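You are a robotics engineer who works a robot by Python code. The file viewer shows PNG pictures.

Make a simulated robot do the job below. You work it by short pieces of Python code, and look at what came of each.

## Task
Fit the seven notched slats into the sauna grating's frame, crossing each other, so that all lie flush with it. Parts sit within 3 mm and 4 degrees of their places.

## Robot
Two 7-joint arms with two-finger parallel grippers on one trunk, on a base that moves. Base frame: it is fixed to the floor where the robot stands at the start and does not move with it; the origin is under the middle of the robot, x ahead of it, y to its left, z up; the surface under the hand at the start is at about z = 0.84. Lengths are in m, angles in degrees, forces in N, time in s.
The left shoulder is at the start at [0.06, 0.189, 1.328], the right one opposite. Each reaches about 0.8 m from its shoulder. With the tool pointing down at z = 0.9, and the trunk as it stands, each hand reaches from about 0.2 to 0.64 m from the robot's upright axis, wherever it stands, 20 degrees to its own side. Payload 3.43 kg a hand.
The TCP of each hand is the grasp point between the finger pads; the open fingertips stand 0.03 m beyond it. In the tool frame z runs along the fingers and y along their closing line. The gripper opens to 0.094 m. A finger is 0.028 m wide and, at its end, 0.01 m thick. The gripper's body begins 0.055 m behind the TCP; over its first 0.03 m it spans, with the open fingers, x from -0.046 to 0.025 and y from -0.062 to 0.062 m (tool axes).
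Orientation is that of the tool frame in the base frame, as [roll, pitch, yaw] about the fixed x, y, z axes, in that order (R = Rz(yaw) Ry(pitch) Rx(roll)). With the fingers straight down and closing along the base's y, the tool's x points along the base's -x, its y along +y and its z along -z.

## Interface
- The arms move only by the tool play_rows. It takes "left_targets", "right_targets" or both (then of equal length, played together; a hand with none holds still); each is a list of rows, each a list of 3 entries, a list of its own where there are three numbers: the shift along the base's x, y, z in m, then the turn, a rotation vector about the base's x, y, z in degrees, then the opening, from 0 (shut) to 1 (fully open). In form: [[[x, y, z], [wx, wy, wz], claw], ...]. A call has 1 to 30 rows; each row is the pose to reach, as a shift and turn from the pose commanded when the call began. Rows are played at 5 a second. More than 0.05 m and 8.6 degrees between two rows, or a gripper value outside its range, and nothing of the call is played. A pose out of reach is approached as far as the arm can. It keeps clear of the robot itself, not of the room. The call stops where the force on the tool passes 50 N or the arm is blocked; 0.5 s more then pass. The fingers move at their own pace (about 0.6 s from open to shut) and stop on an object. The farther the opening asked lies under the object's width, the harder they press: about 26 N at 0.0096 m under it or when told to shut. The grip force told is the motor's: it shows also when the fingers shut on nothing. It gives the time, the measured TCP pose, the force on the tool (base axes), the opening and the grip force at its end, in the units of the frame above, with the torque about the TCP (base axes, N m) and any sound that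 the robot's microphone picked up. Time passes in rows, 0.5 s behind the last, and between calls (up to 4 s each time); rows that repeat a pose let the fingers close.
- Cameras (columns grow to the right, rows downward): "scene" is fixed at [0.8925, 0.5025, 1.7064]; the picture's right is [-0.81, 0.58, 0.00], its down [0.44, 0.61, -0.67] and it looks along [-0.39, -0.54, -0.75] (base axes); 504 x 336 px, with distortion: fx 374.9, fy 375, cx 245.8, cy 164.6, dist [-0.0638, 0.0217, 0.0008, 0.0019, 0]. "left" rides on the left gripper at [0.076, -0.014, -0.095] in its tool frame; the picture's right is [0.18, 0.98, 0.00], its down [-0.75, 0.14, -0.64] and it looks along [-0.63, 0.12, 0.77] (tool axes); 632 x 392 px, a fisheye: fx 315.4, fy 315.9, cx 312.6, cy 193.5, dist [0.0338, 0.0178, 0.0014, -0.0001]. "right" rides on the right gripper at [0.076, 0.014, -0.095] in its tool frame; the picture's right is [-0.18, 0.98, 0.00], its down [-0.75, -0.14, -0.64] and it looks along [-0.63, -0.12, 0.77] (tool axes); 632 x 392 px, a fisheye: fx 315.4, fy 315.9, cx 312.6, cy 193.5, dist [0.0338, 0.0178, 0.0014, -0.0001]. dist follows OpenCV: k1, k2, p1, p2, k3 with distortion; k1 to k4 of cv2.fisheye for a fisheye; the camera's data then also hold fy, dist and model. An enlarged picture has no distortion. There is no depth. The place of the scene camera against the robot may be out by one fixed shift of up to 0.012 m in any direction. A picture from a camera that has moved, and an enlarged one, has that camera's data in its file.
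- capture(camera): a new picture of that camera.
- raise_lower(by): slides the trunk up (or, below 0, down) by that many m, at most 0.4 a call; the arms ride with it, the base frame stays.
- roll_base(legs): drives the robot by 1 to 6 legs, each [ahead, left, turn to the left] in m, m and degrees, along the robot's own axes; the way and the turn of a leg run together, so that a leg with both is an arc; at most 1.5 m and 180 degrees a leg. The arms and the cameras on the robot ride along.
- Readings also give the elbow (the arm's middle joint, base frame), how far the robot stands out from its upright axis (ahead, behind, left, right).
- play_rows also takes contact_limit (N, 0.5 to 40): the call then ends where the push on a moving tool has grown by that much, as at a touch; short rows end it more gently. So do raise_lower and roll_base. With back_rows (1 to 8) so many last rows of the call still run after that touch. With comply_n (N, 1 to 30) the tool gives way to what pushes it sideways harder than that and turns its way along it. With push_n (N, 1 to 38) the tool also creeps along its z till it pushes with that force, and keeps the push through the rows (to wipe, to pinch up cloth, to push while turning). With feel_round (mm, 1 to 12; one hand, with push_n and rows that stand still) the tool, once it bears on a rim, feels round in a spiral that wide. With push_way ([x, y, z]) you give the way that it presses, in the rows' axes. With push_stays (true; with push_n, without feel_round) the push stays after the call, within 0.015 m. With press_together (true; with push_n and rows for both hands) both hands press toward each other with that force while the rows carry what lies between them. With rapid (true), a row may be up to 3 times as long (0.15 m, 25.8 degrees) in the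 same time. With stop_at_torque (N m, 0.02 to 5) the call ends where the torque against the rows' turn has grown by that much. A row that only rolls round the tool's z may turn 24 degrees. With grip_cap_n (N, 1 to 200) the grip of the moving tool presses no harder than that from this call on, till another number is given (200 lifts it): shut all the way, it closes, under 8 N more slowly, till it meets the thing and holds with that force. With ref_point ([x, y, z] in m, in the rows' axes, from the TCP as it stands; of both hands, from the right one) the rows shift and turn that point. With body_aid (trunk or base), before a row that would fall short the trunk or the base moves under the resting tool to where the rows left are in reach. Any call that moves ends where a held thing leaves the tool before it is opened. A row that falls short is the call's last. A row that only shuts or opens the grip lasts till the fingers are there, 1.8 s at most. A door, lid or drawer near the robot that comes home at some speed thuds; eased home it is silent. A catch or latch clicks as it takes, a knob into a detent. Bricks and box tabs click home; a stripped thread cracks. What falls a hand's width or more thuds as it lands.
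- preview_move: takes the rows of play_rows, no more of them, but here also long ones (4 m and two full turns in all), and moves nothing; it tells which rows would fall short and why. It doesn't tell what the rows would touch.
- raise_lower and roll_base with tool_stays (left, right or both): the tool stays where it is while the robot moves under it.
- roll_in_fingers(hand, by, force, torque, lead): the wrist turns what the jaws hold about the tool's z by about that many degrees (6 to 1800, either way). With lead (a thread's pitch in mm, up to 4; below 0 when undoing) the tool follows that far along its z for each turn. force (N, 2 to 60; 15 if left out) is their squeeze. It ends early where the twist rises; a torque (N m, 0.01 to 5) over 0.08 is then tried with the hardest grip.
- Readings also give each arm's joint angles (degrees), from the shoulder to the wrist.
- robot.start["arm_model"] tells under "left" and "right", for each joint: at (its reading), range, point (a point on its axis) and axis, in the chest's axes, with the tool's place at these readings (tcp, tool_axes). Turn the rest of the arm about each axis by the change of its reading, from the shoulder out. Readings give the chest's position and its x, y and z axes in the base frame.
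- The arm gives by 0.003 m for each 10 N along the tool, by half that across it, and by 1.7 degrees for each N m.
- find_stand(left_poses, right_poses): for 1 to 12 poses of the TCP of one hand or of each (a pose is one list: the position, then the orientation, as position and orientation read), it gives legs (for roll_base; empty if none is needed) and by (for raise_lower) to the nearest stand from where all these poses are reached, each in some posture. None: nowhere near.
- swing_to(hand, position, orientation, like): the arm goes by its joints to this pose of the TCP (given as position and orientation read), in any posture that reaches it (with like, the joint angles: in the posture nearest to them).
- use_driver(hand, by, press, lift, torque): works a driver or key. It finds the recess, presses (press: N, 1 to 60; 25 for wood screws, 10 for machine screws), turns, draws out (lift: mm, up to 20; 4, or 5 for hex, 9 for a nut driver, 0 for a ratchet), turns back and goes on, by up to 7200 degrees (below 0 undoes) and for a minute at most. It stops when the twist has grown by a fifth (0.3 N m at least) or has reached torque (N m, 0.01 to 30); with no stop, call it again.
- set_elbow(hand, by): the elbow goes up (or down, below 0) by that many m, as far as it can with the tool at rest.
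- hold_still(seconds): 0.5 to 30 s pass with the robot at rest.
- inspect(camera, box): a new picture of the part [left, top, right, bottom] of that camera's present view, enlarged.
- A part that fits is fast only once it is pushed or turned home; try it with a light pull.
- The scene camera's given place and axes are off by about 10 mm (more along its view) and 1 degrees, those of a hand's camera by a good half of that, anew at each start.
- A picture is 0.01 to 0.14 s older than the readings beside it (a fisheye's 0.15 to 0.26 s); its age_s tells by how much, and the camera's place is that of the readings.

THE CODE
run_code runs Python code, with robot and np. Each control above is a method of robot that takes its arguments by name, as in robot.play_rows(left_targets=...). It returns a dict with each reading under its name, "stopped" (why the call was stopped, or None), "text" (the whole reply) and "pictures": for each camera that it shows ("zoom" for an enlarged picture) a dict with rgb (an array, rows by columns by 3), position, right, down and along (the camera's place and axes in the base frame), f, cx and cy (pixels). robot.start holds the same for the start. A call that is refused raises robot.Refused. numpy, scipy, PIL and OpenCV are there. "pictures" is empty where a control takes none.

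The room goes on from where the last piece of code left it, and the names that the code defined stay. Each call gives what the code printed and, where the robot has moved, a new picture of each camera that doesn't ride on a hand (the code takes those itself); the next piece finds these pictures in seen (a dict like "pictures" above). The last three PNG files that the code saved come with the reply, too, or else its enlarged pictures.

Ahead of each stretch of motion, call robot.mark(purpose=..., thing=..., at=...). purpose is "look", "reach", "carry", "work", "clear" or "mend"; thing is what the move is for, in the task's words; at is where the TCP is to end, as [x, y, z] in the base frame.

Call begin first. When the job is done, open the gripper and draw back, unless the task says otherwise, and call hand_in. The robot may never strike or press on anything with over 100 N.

Request:
begin()

```text
The code runs in /workdir/runs/start0.
clock: 0.0
left_position: [0.3247, 0.1297, 1.1842]
left_orientation: [179.9, -0.1, -180.0]
left_ft_force: [0.6, -0.3, 0.4]
left_ft_torque: [0.01, -0.02, 0.01]
left_width: 0.0941
left_finger_force: 0.0
left_joint angles: [-12.4, 7.5, 16.7, 129.1, 0.0, 26.7, 12.4]
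left_elbow: [0.1729, 0.1636, 1.6161]
right_position: [0.4005, -0.5014, 1.0851]
right_orientation: [179.9, -0.1, 180.0]
right_ft_force: [-1.2, 0.1, -0.4]
right_ft_torque: [0.01, 0.01, -0.03]
right_width: 0.094
right_finger_force: 0.0
right_joint angles: [42.6, 45.6, 15.2, 82.0, 0.0, 37.2, -42.6]
right_elbow: [0.2561, -0.3703, 1.4845]
trunk travel left (down, up): [-0.9, 0.09]
robot x, y, heading: [-0.0002, -0.001, 0.0]
stands out: [0.455, 0.23, 0.265, 0.564]
chest position: [0.0008, -0.0009, 1.3282]
chest axes: [[1.0, 0.0, -0.0013], [0.0, 1.0, 0.0011], [0.0013, -0.0011, 1.0]]
at 0 s; pictures: scene
```

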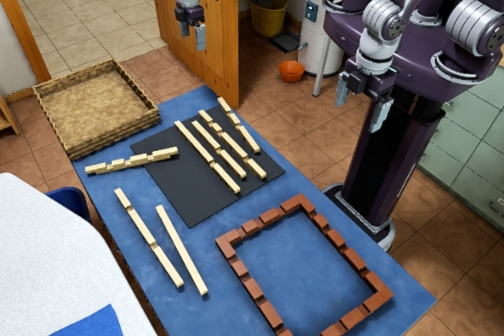

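```python
from PIL import Image
import cv2, json
print(robot.start.keys())
print(json.dumps(robot.start['arm_model'],default=str)[:3000])
p=robot.start['pictures']['scene']
print({k:v for k,v in p.items() if k!='rgb'})
for c in ['left','right']:
    r=robot.capture(camera=c)
    pp=r['pictures'][c]
    print(c,{k:v for k,v in pp.items() if k!='rgb'})
    Image.fromarray(pp['rgb']).resize((1264,784),Image.LANCZOS).save(f'{c}0.png')
Image.fromarray(p['rgb']).resize((1512,1008),Image.LANCZOS).save('scene0.png')
```

```text
dict_keys(['stopped', 'text', 'clock', 'left_position', 'left_orientation', 'left_ft_force', 'left_ft_torque', 'left_width', 'left_finger_force', 'left_joint angles', 'left_elbow', 'right_position', 'right_orientation', 'right_ft_force', 'right_ft_torque', 'right_width', 'right_finger_force', 'right_joint angles', 'right_elbow', 'trunk travel left (down, up)', 'robot x, y, heading', 'stands out', 'chest position', 'chest axes', 'pictures', 'arm_model'])
{"left": {"at": [-12.37, 7.46, 16.68, 129.14, 0.01, 26.7, 12.36], "range": [[-129.0, 129.0], [-18.0, 155.0], [-26.0, 95.0], [2.0, 147.0], [-164.0, 164.0], [-115.0, 55.0], [-172.0, 172.0]], "point": [[0.0584, 0.1902, -0.0997], [0.0583, 0.1903, 0.0003], [0.0782, 0.1861, 0.1577], [0.1724, 0.1656, 0.2885], [0.2407, 0.1505, 0.2269], [0.3217, 0.1326, 0.0628], [0.3218, 0.1325, -0.0072]], "axis": [[-0.0013, 0.0011, 1.0], [0.2143, 0.9768, -0.0008], [0.2143, 0.9768, -0.0008], [0.2143, 0.9768, -0.0008], [-0.4404, 0.0974, 0.8925], [0.2141, 0.9768, -0.0009], [-0.0016, 0.0013, 1.0]], "slides": [false, false, false, false, false, false, false], "tcp": [0.322, 0.1323, -0.1422], "tool_axes": [[-1.0, 0.0001, -0.0016], [0.0001, 1.0, -0.0013], [0.0016, -0.0013, -1.0]]}, "right": {"at": [42.61, 45.62, 15.2, 81.98, 0.0, 37.17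, -42.61], "range": [[-129.0, 129.0], [-18.0, 155.0], [-26.0, 95.0], [2.0, 147.0], [-164.0, 164.0], [-115.0, 55.0], [-172.0, 172.0]], "point": [[0.0584, -0.1874, -0.0993], [0.0583, -0.1873, 0.0007], [0.1416, -0.264, 0.1119], [0.256, -0.3692, 0.1593], [0.3149, -0.4234, 0.1115], [0.397, -0.4988, -0.0349], [0.3971, -0.4989, -0.1049]], "axis": [[0.0013, -0.0011, -1.0], [0.6769, 0.736, 0.0001], [0.6769, 0.736, 0.0001], [0.6769, 0.736, 0.0001], [0.4459, -0.4101, -0.7956], [0.677, 0.736, 0.0001], [0.0016, -0.0014, -1.0]], "slides": [false, false, false, false, false, false, false], "tcp": [0.3973, -0.4991, -0.2399], "tool_axes": [[-1.0, -0.0001, -0.0016], [-0.0001, 1.0, -0.0014], [0.0016, -0.0014, -1.0]]}}
{'position': array([0.8925, 0.5025, 1.7064]), 'right': array([-0.8113,  0.5847,  0.    ]), 'down': array([ 0.436 ,  0.6051, -0.6662]), 'along': array([-0.3895, -0.5404, -0.7458]), 'f': 374.9, 'cx': 245.8, 'cy': 164.6, 'fy': 375.0, 'dist': array([-0.0638,  0.0217,  0.0008,  0.0019,  0.    ]), 'model': 'radial', 'age_s': 0.115}
left {'position': array([0.2479, 0.116 , 1.2787]), 'right': array([-0.1838,  0.9829,  0.001 ]), 'down': array([0.754 , 0.1405, 0.6417]), 'along': array([ 0.6306,  0.1187, -0.7669]), 'f': 315.4, 'cx': 312.6, 'cy': 193.5, 'fy': 315.9, 'dist': array([ 0.0338,  0.0178,  0.0014, -0.0001]), 'model': 'fisheye', 'age_s': 0.195}
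right {'position': array([ 0.3244, -0.4875,  1.1807]), 'right': array([0.1825, 0.9832, 0.0024]), 'down': array([ 0.7544, -0.1416,  0.641 ]), 'along': array([ 0.6306, -0.1152, -0.7676]), 'f': 315.4, 'cx': 312.6, 'cy': 193.5, 'fy': 315.9, 'dist': array([ 0.0338,  0.0178,  0.0014, -0.0001]), 'model': 'fisheye', 'age_s': 0.191}
at 0 s; pictures: left0.png, right0.png, scene0.png
```

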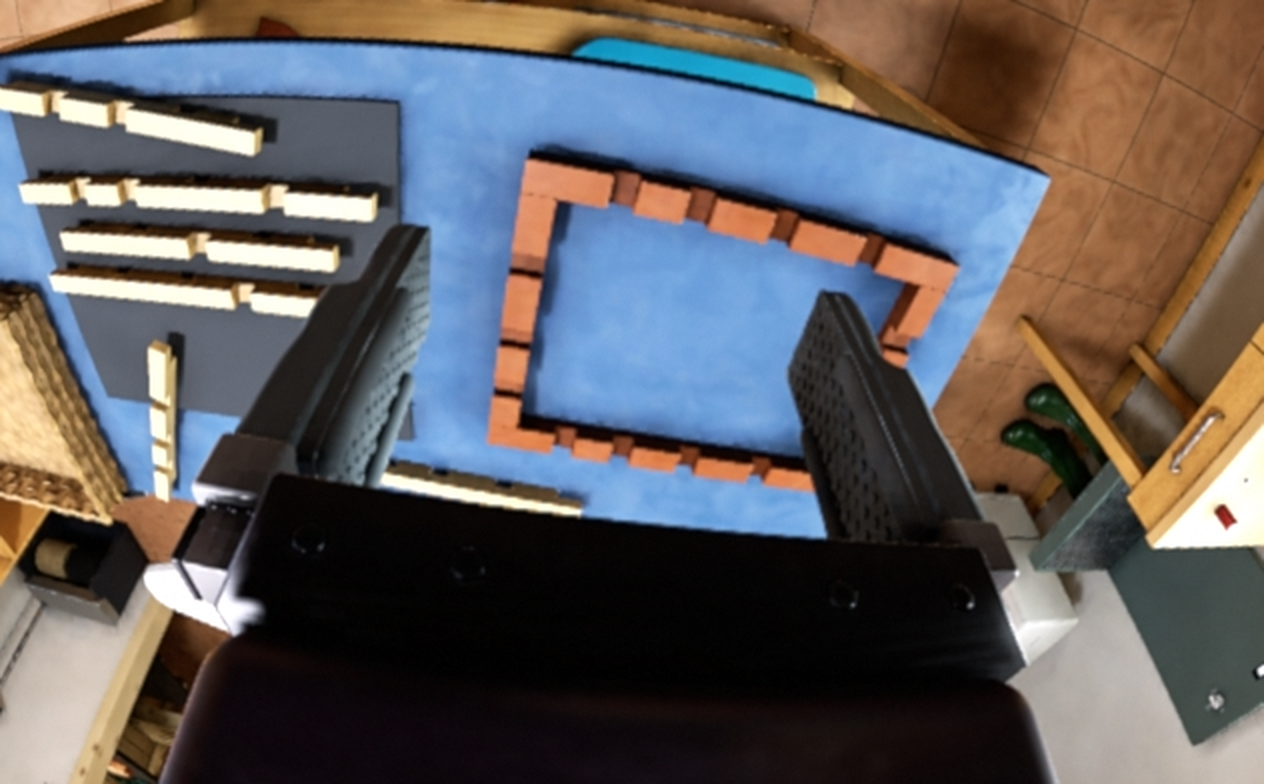

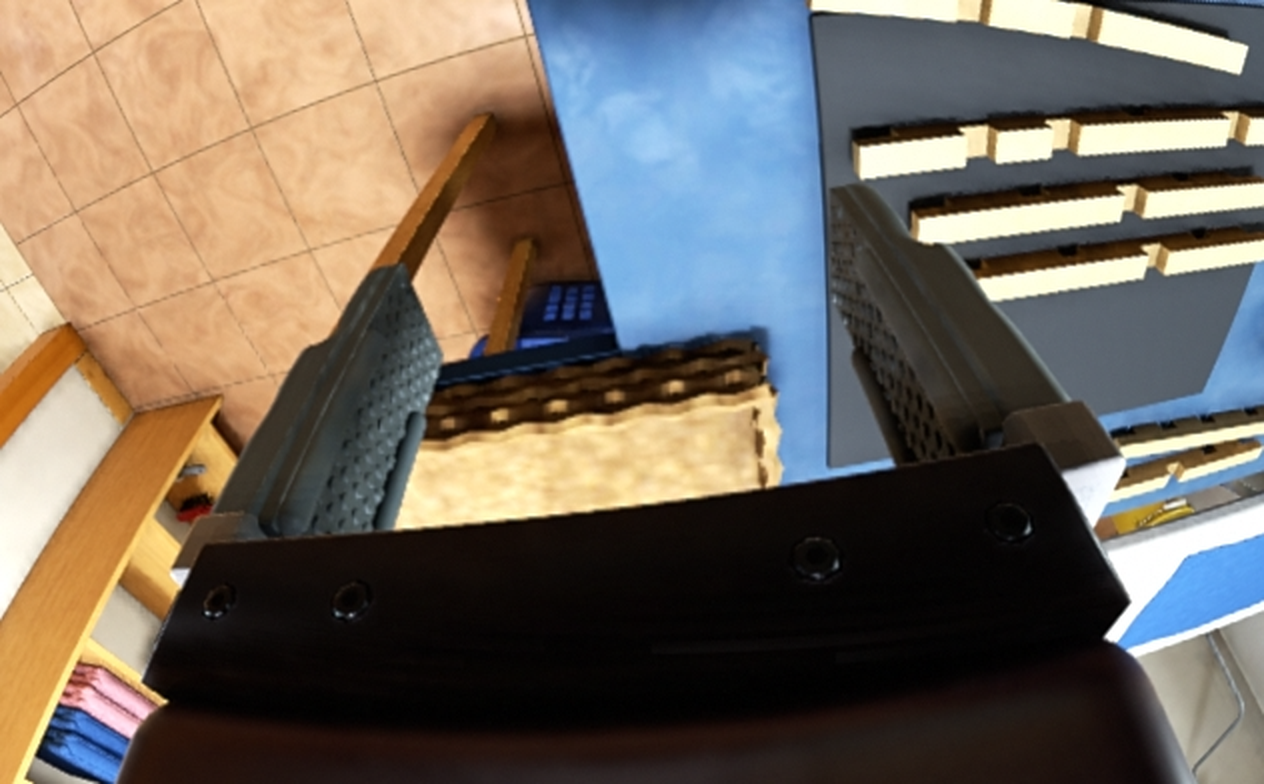

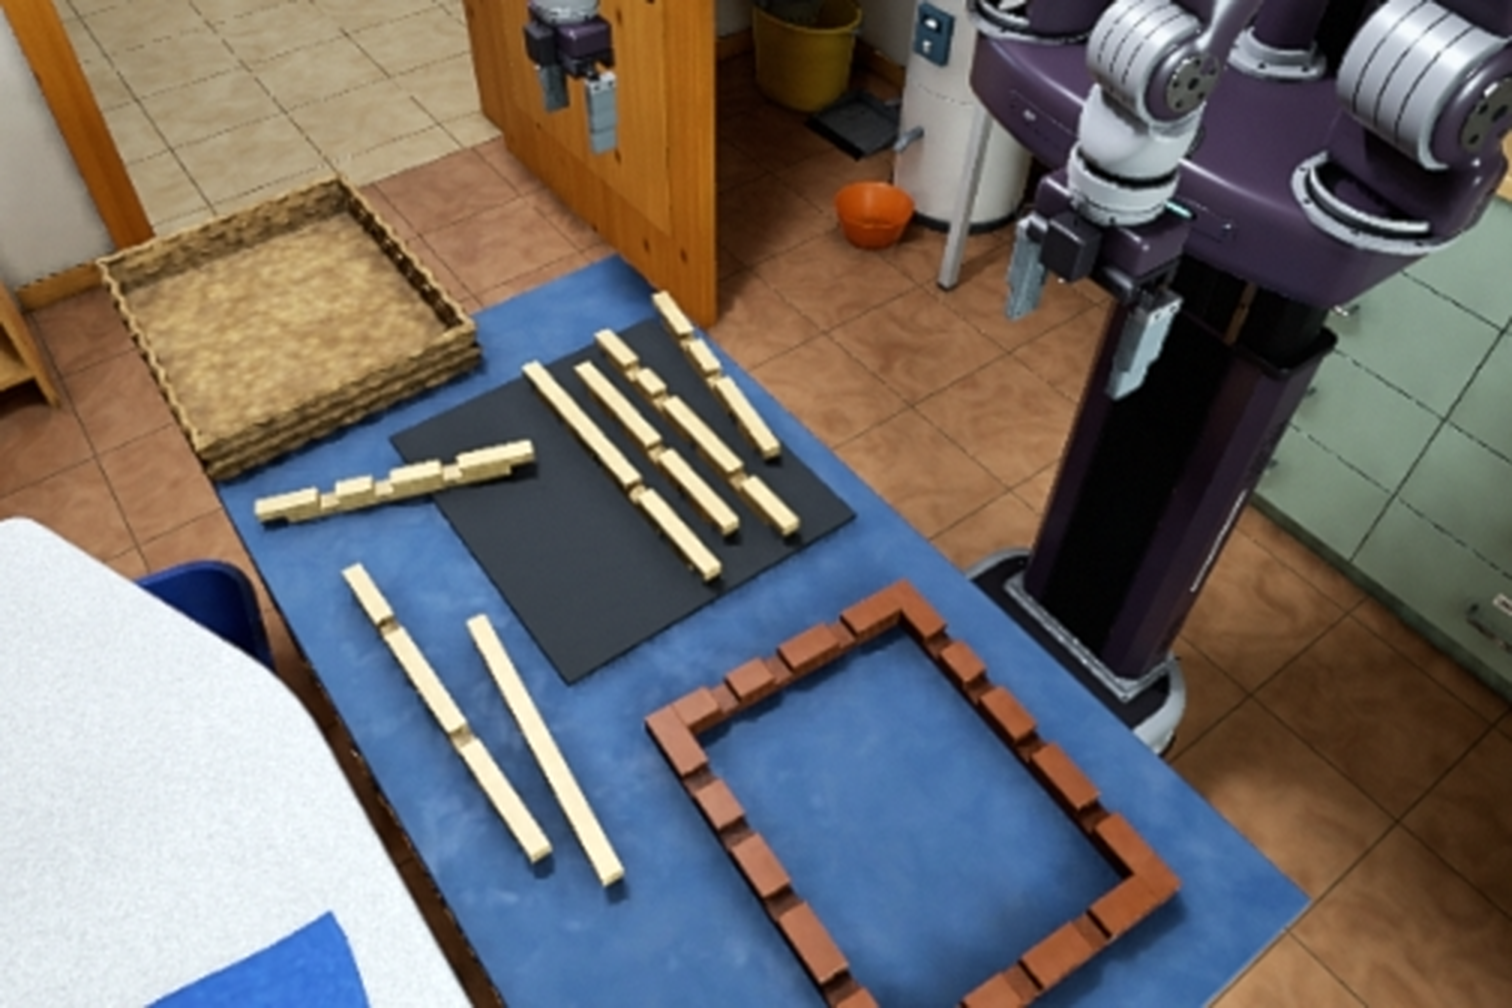

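```python
Z={}
def zoom(cam,box,name):
    r=robot.inspect(camera=cam,box=box)
    pp=r['pictures']['zoom']
    Z[name]=pp
    Image.fromarray(pp['rgb']).save(name+'.png')
    print(name,pp['rgb'].shape,{k:v for k,v in pp.items() if k!='rgb'})
    return pp
zoom('scene',[165,90,285,200],'s1')
zoom('scene',[80,130,185,190],'s2')
zoom('scene',[105,180,225,305],'s3')
```

```text
s1 (332, 504, 3) {'position': array([0.8925, 0.5025, 1.7064]), 'right': array([-0.8113,  0.5847,  0.    ]), 'down': array([ 0.436 ,  0.6051, -0.6662]), 'along': array([-0.3895, -0.5404, -0.7458]), 'f': 1124.2, 'cx': 315.1, 'cy': 225.1, 'age_s': 0.115}
s2 (332, 504, 3) {'position': array([0.8925, 0.5025, 1.7064]), 'right': array([-0.8113,  0.5847,  0.    ]), 'down': array([ 0.436 ,  0.6051, -0.6662]), 'along': array([-0.3895, -0.5404, -0.7458]), 'f': 1759.7, 'cx': 790.0, 'cy': 188.1, 'age_s': 0.115}
s3 (332, 504, 3) {'position': array([0.8925, 0.5025, 1.7064]), 'right': array([-0.8113,  0.5847,  0.    ]), 'down': array([ 0.436 ,  0.6051, -0.6662]), 'along': array([-0.3895, -0.5404, -0.7458]), 'f': 976.8, 'cx': 465.9, 'cy': -40.3, 'age_s': 0.115}
at 0 s; pictures: s1.png, s2.png, s3.png
```

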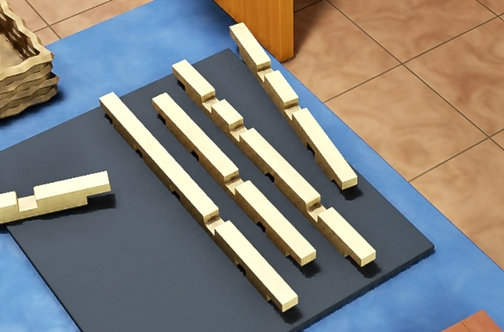

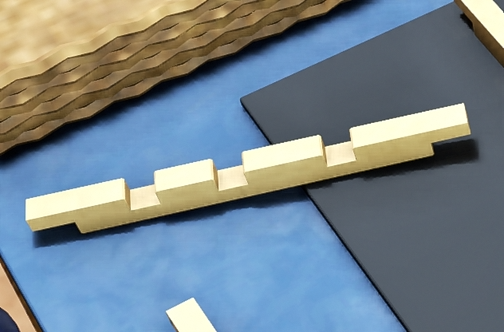

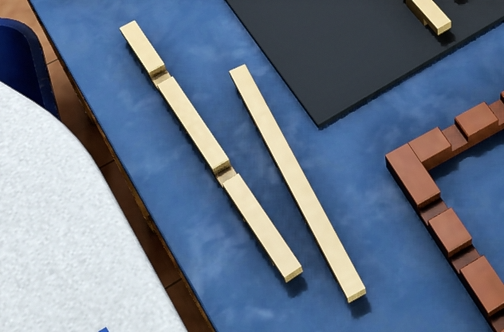

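```python
def tiles(cam,x0,y0,x1,y1,tw,th):
    out=[]
    nx=int(np.ceil((x1-x0-tw)/(tw*0.88)))+1; ny=int(np.ceil((y1-y0-th)/(th*0.88)))+1
    for y in np.linspace(y0,y1-th,max(ny,1)):
        for x in np.linspace(x0,x1-tw,max(nx,1)):
            r=robot.inspect(camera=cam,box=[int(x),int(y),int(x+tw),int(y+th)])
            out.append(r['pictures']['zoom'])
    return out
def axes(p): return np.array([p['right'],p['down'],p['along']],float)
def proj(p,X):
    X=np.asarray(X,float); c=(X-p['position'])@axes(p).T
    if p.get('model')=='fisheye':
        r=np.hypot(c[...,0],c[...,1]); th=np.arctan2(r,c[...,2]); k=p['dist']
        td=th*(1+k[0]*th**2+k[1]*th**4+k[2]*th**6+k[3]*th**8); s=td/np.maximum(r,1e-9)
        return np.stack([p['f']*c[...,0]*s+p['cx'],p['fy']*c[...,1]*s+p['cy']],-1)
    x=c[...,0]/c[...,2]; y=c[...,1]/c[...,2]
    if p.get('model')=='radial':
        k=p['dist']; r2=x*x+y*y; g=1+k[0]*r2+k[1]*r2**2+k[4]*r2**3
        x,y=x*g+2*k[2]*x*y+k[3]*(r2+2*x*x), y*g+k[2]*(r2+2*y*y)+2*k[3]*x*y
    return np.stack([p['f']*x+p['cx'],p.get('fy',p['f'])*y+p['cy']],-1)
def ray(p,uv):
    uv=np.asarray(uv,float)
    x=(uv[...,0]-p['cx'])/p['f']; y=(uv[...,1]-p['cy'])/p.get('fy',p['f'])
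    if p.get('model')=='fisheye':
        td=np.hypot(x,y); th=td.copy(); k=p['dist']
        for _ in range(20): th=td/(1+k[0]*th**2+k[1]*th**4+k[2]*th**6+k[3]*th**8)
        s=np.sin(th)/np.maximum(td,1e-9); d=np.stack([x*s,y*s,np.cos(th)],-1)
    else:
        d=np.stack([x,y,np.ones_like(x)],-1)
    d=d@np.linalg.inv(axes(p)).T
    return d/np.linalg.norm(d,axis=-1,keepdims=True)
def onz(p,uv,z):
    d=ray(p,uv); t=(z-p['position'][2])/d[...,2]
    return p['position']+d*t[...,None]
T_scene=tiles('scene',70,80,410,336,84,56)
print(len(T_scene))
for t in T_scene[:3]: print({k:v for k,v in t.items() if k!='rgb'})
def mosaic(ts,view,W,H):
    uu,vv=np.meshgrid(np.arange(W),np.arange(H))
    d=ray(view,np.stack([uu,vv],-1).astype(float))
    acc=np.zeros((H,W,3),np.float32); ws=np.zeros((H,W),np.float32)
    for t in ts:
        uv=proj(t,t['position']+d).astype(np.float32); h,w=t['rgb'].shape[:2]
        ok=(d@t['along'])>0.05
        wt=np.clip(np.minimum(np.minimum(uv[...,0],w-1-uv[...,0]),np.minimum(uv[...,1],h-1-uv[...,1])),0,20)*ok
        im=cv2.remap(t['rgb'],uv[...,0],uv[...,1],cv2.INTER_LINEAR)
        acc+=im*wt[...,None]; ws+=wt
    return (acc/np.maximum(ws,1e-6)[...,None]).astype(np.uint8)
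p=robot.start['pictures']['scene']
SV={k:p[k] for k in ['position','right','down','along']}
SV.update(f=2250.,cx=(245.8-70)*6,cy=(164.6-80)*6)
SV['rgb']=mosaic(T_scene,SV,2050,1560)
Image.fromarray(SV['rgb']).save('SV.png')
```

```text
30
{'position': array([0.8925, 0.5025, 1.7064]), 'right': array([-0.8113,  0.5847,  0.    ]), 'down': array([ 0.436 ,  0.6051, -0.6662]), 'along': array([-0.3895, -0.5404, -0.7458]), 'f': 2164.6, 'cx': 1036.0, 'cy': 497.8, 'age_s': 0.115}
{'position': array([0.8925, 0.5025, 1.7064]), 'right': array([-0.8113,  0.5847,  0.    ]), 'down': array([ 0.436 ,  0.6051, -0.6662]), 'along': array([-0.3895, -0.5404, -0.7458]), 'f': 2187.5, 'cx': 662.8, 'cy': 498.6, 'age_s': 0.115}
{'position': array([0.8925, 0.5025, 1.7064]), 'right': array([-0.8113,  0.5847,  0.    ]), 'down': array([ 0.436 ,  0.6051, -0.6662]), 'along': array([-0.3895, -0.5404, -0.7458]), 'f': 2204.0, 'cx': 286.7, 'cy': 499.8, 'age_s': 0.115}
at 0 s; pictures: none, as the robot has not moved
```

View /workdir/runs/start0/SV.png

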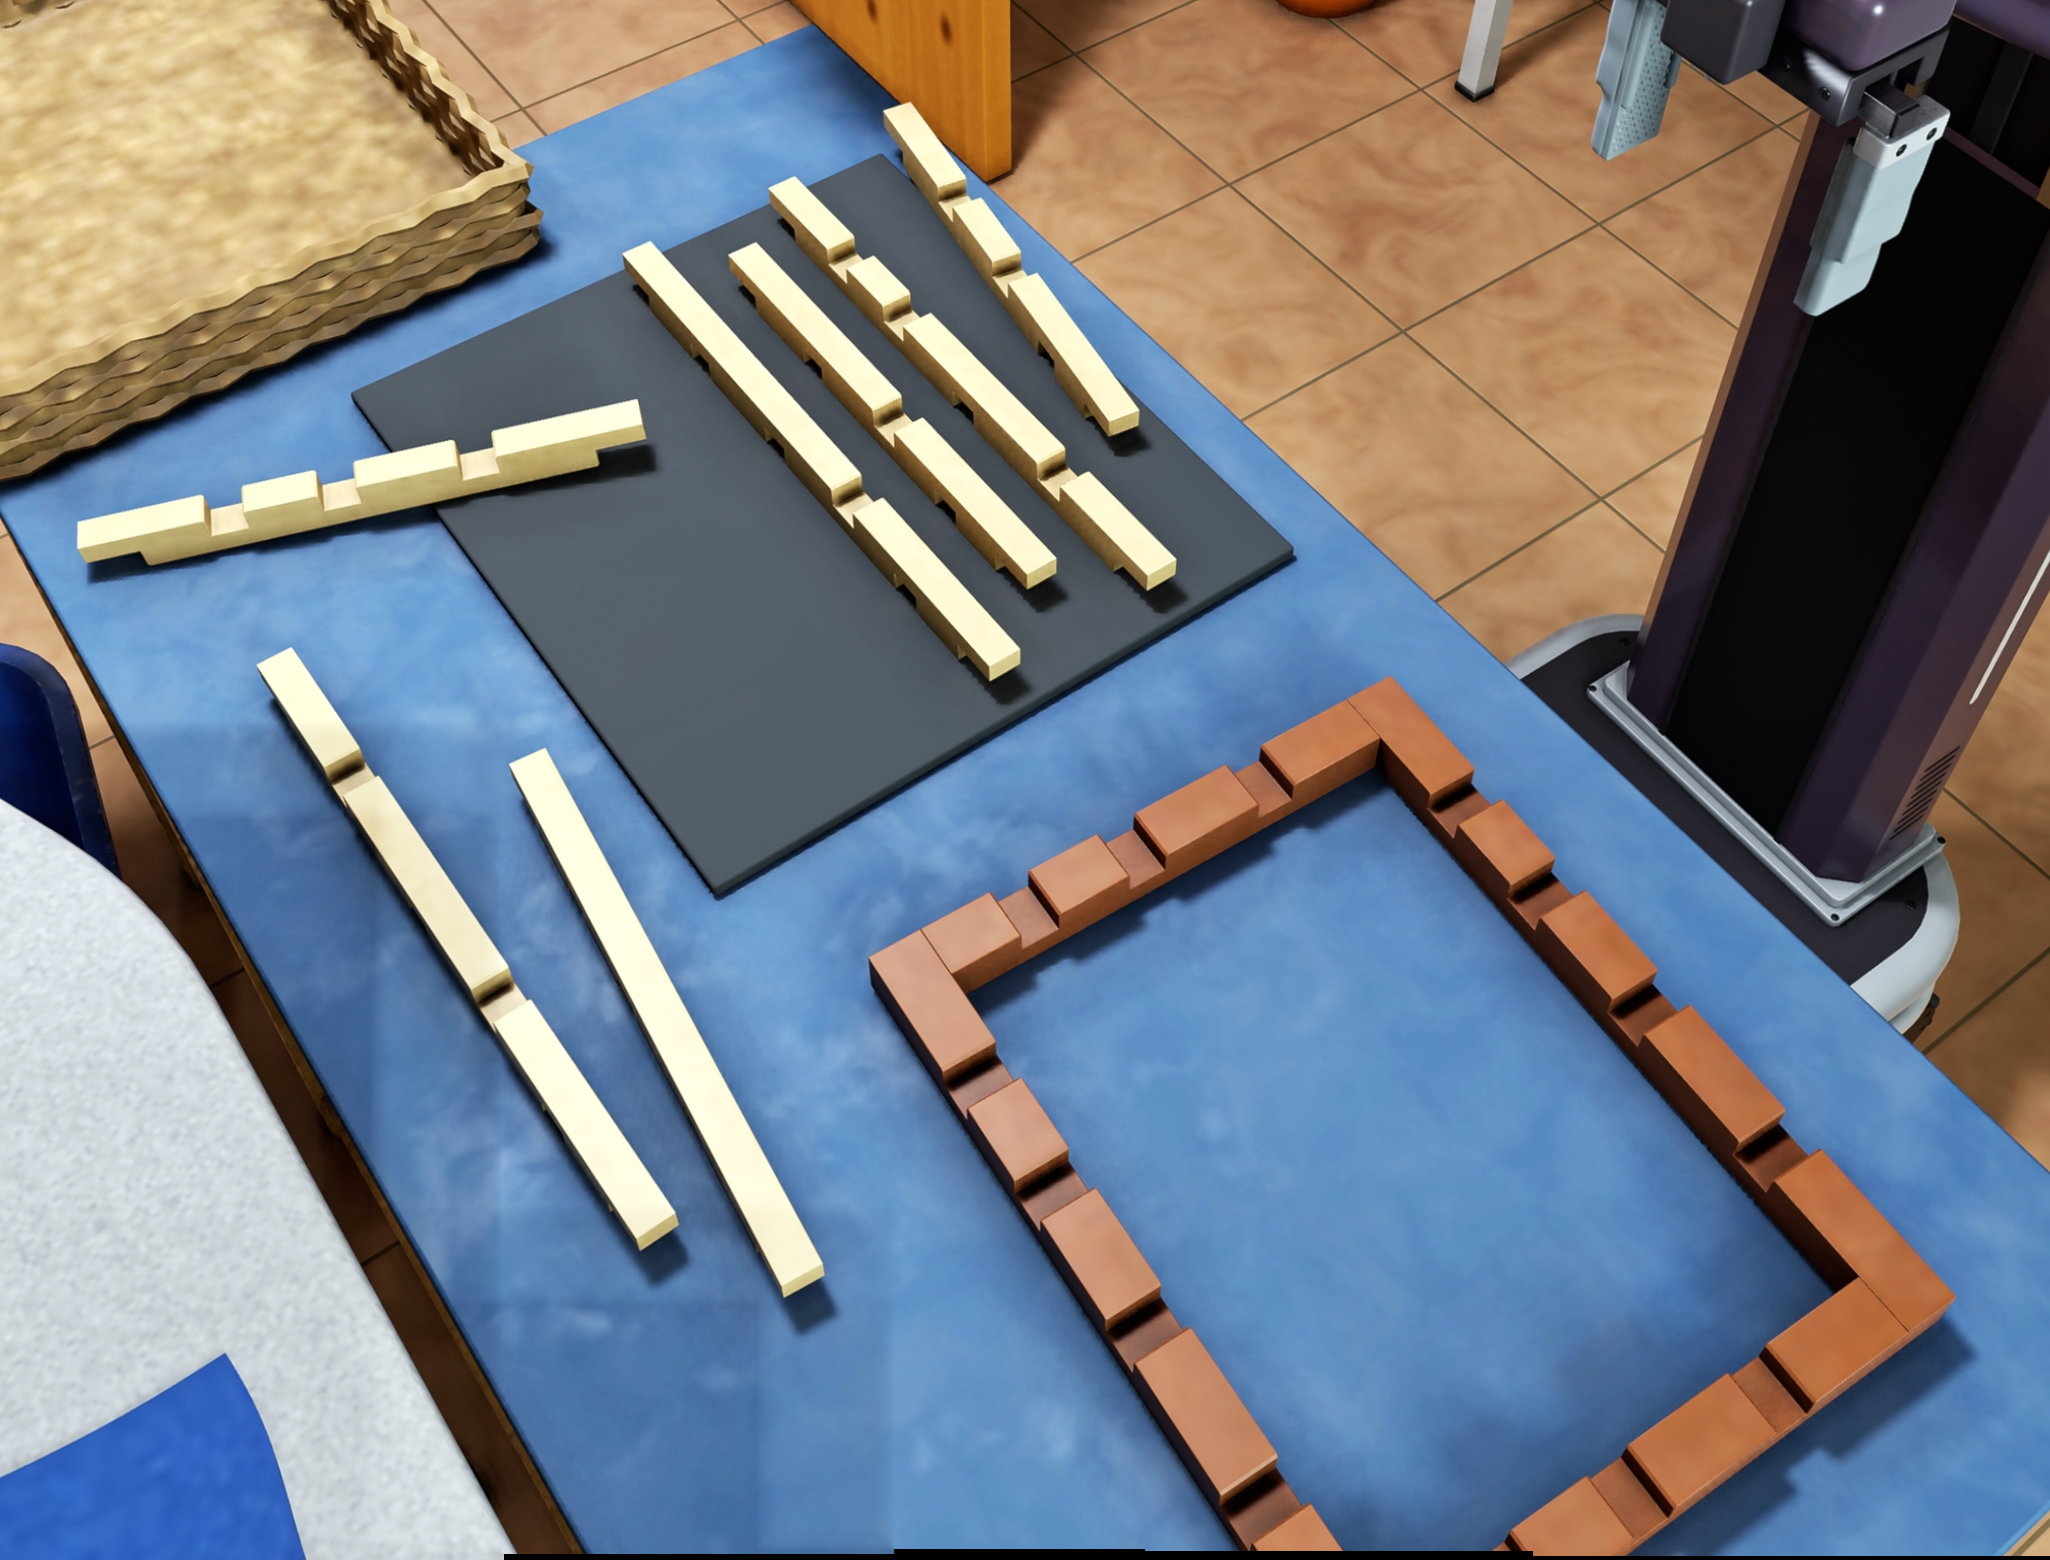

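```python
T_left=tiles('left',0,20,500,270,105,65)
T_right=tiles('right',400,0,632,260,105,65)
print(len(T_left),len(T_right))
for t in T_left[:3]: print(t['rgb'].shape,{k:v for k,v in t.items() if k!='rgb'})
def downview(pos,z,x0,x1,y0,y1,ppm):
    # picture right = +y, picture down = +x ; scale ppm at the plane z
    h=pos[2]-z
    v=dict(position=np.array(pos,float),right=np.array([0,1.,0]),down=np.array([1.,0,0]),along=np.array([0,0,-1.]),f=ppm*h,cx=(pos[1]-y0)*ppm,cy=(pos[0]-x0)*ppm)
    return v,int((y1-y0)*ppm),int((x1-x0)*ppm)
LV,W,H=downview(T_left[0]['position'],0.864,0.2,0.82,-0.5,0.45,2000)
LV['rgb']=mosaic(T_left,LV,W,H); Image.fromarray(LV['rgb']).save('LV.png')
RV,W,H=downview(T_right[0]['position'],0.864,0.2,0.82,-0.5,0.15,2000)
RV['rgb']=mosaic(T_right,RV,W,H); Image.fromarray(RV['rgb']).save('RV.png')
```

```text
30 15
(632, 632, 3) {'position': array([0.2479, 0.116 , 1.2787]), 'right': array([-0.1838,  0.9829,  0.001 ]), 'down': array([0.754 , 0.1405, 0.6417]), 'along': array([ 0.6306,  0.1187, -0.7669]), 'f': 794.7, 'cx': 1257.1, 'cy': 827.3, 'age_s': 0.195}
(632, 632, 3) {'position': array([0.2479, 0.116 , 1.2787]), 'right': array([-0.1838,  0.9829,  0.001 ]), 'down': array([0.754 , 0.1405, 0.6417]), 'along': array([ 0.6306,  0.1187, -0.7669]), 'f': 1166.2, 'cx': 1151.3, 'cy': 961.7, 'age_s': 0.195}
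(632, 632, 3) {'position': array([0.2479, 0.116 , 1.2787]), 'right': array([-0.1838,  0.9829,  0.001 ]), 'down': array([0.754 , 0.1405, 0.6417]), 'along': array([ 0.6306,  0.1187, -0.7669]), 'f': 1506.5, 'cx': 879.5, 'cy': 1078.7, 'age_s': 0.195}
at 0 s; pictures: LV.png, RV.png
```

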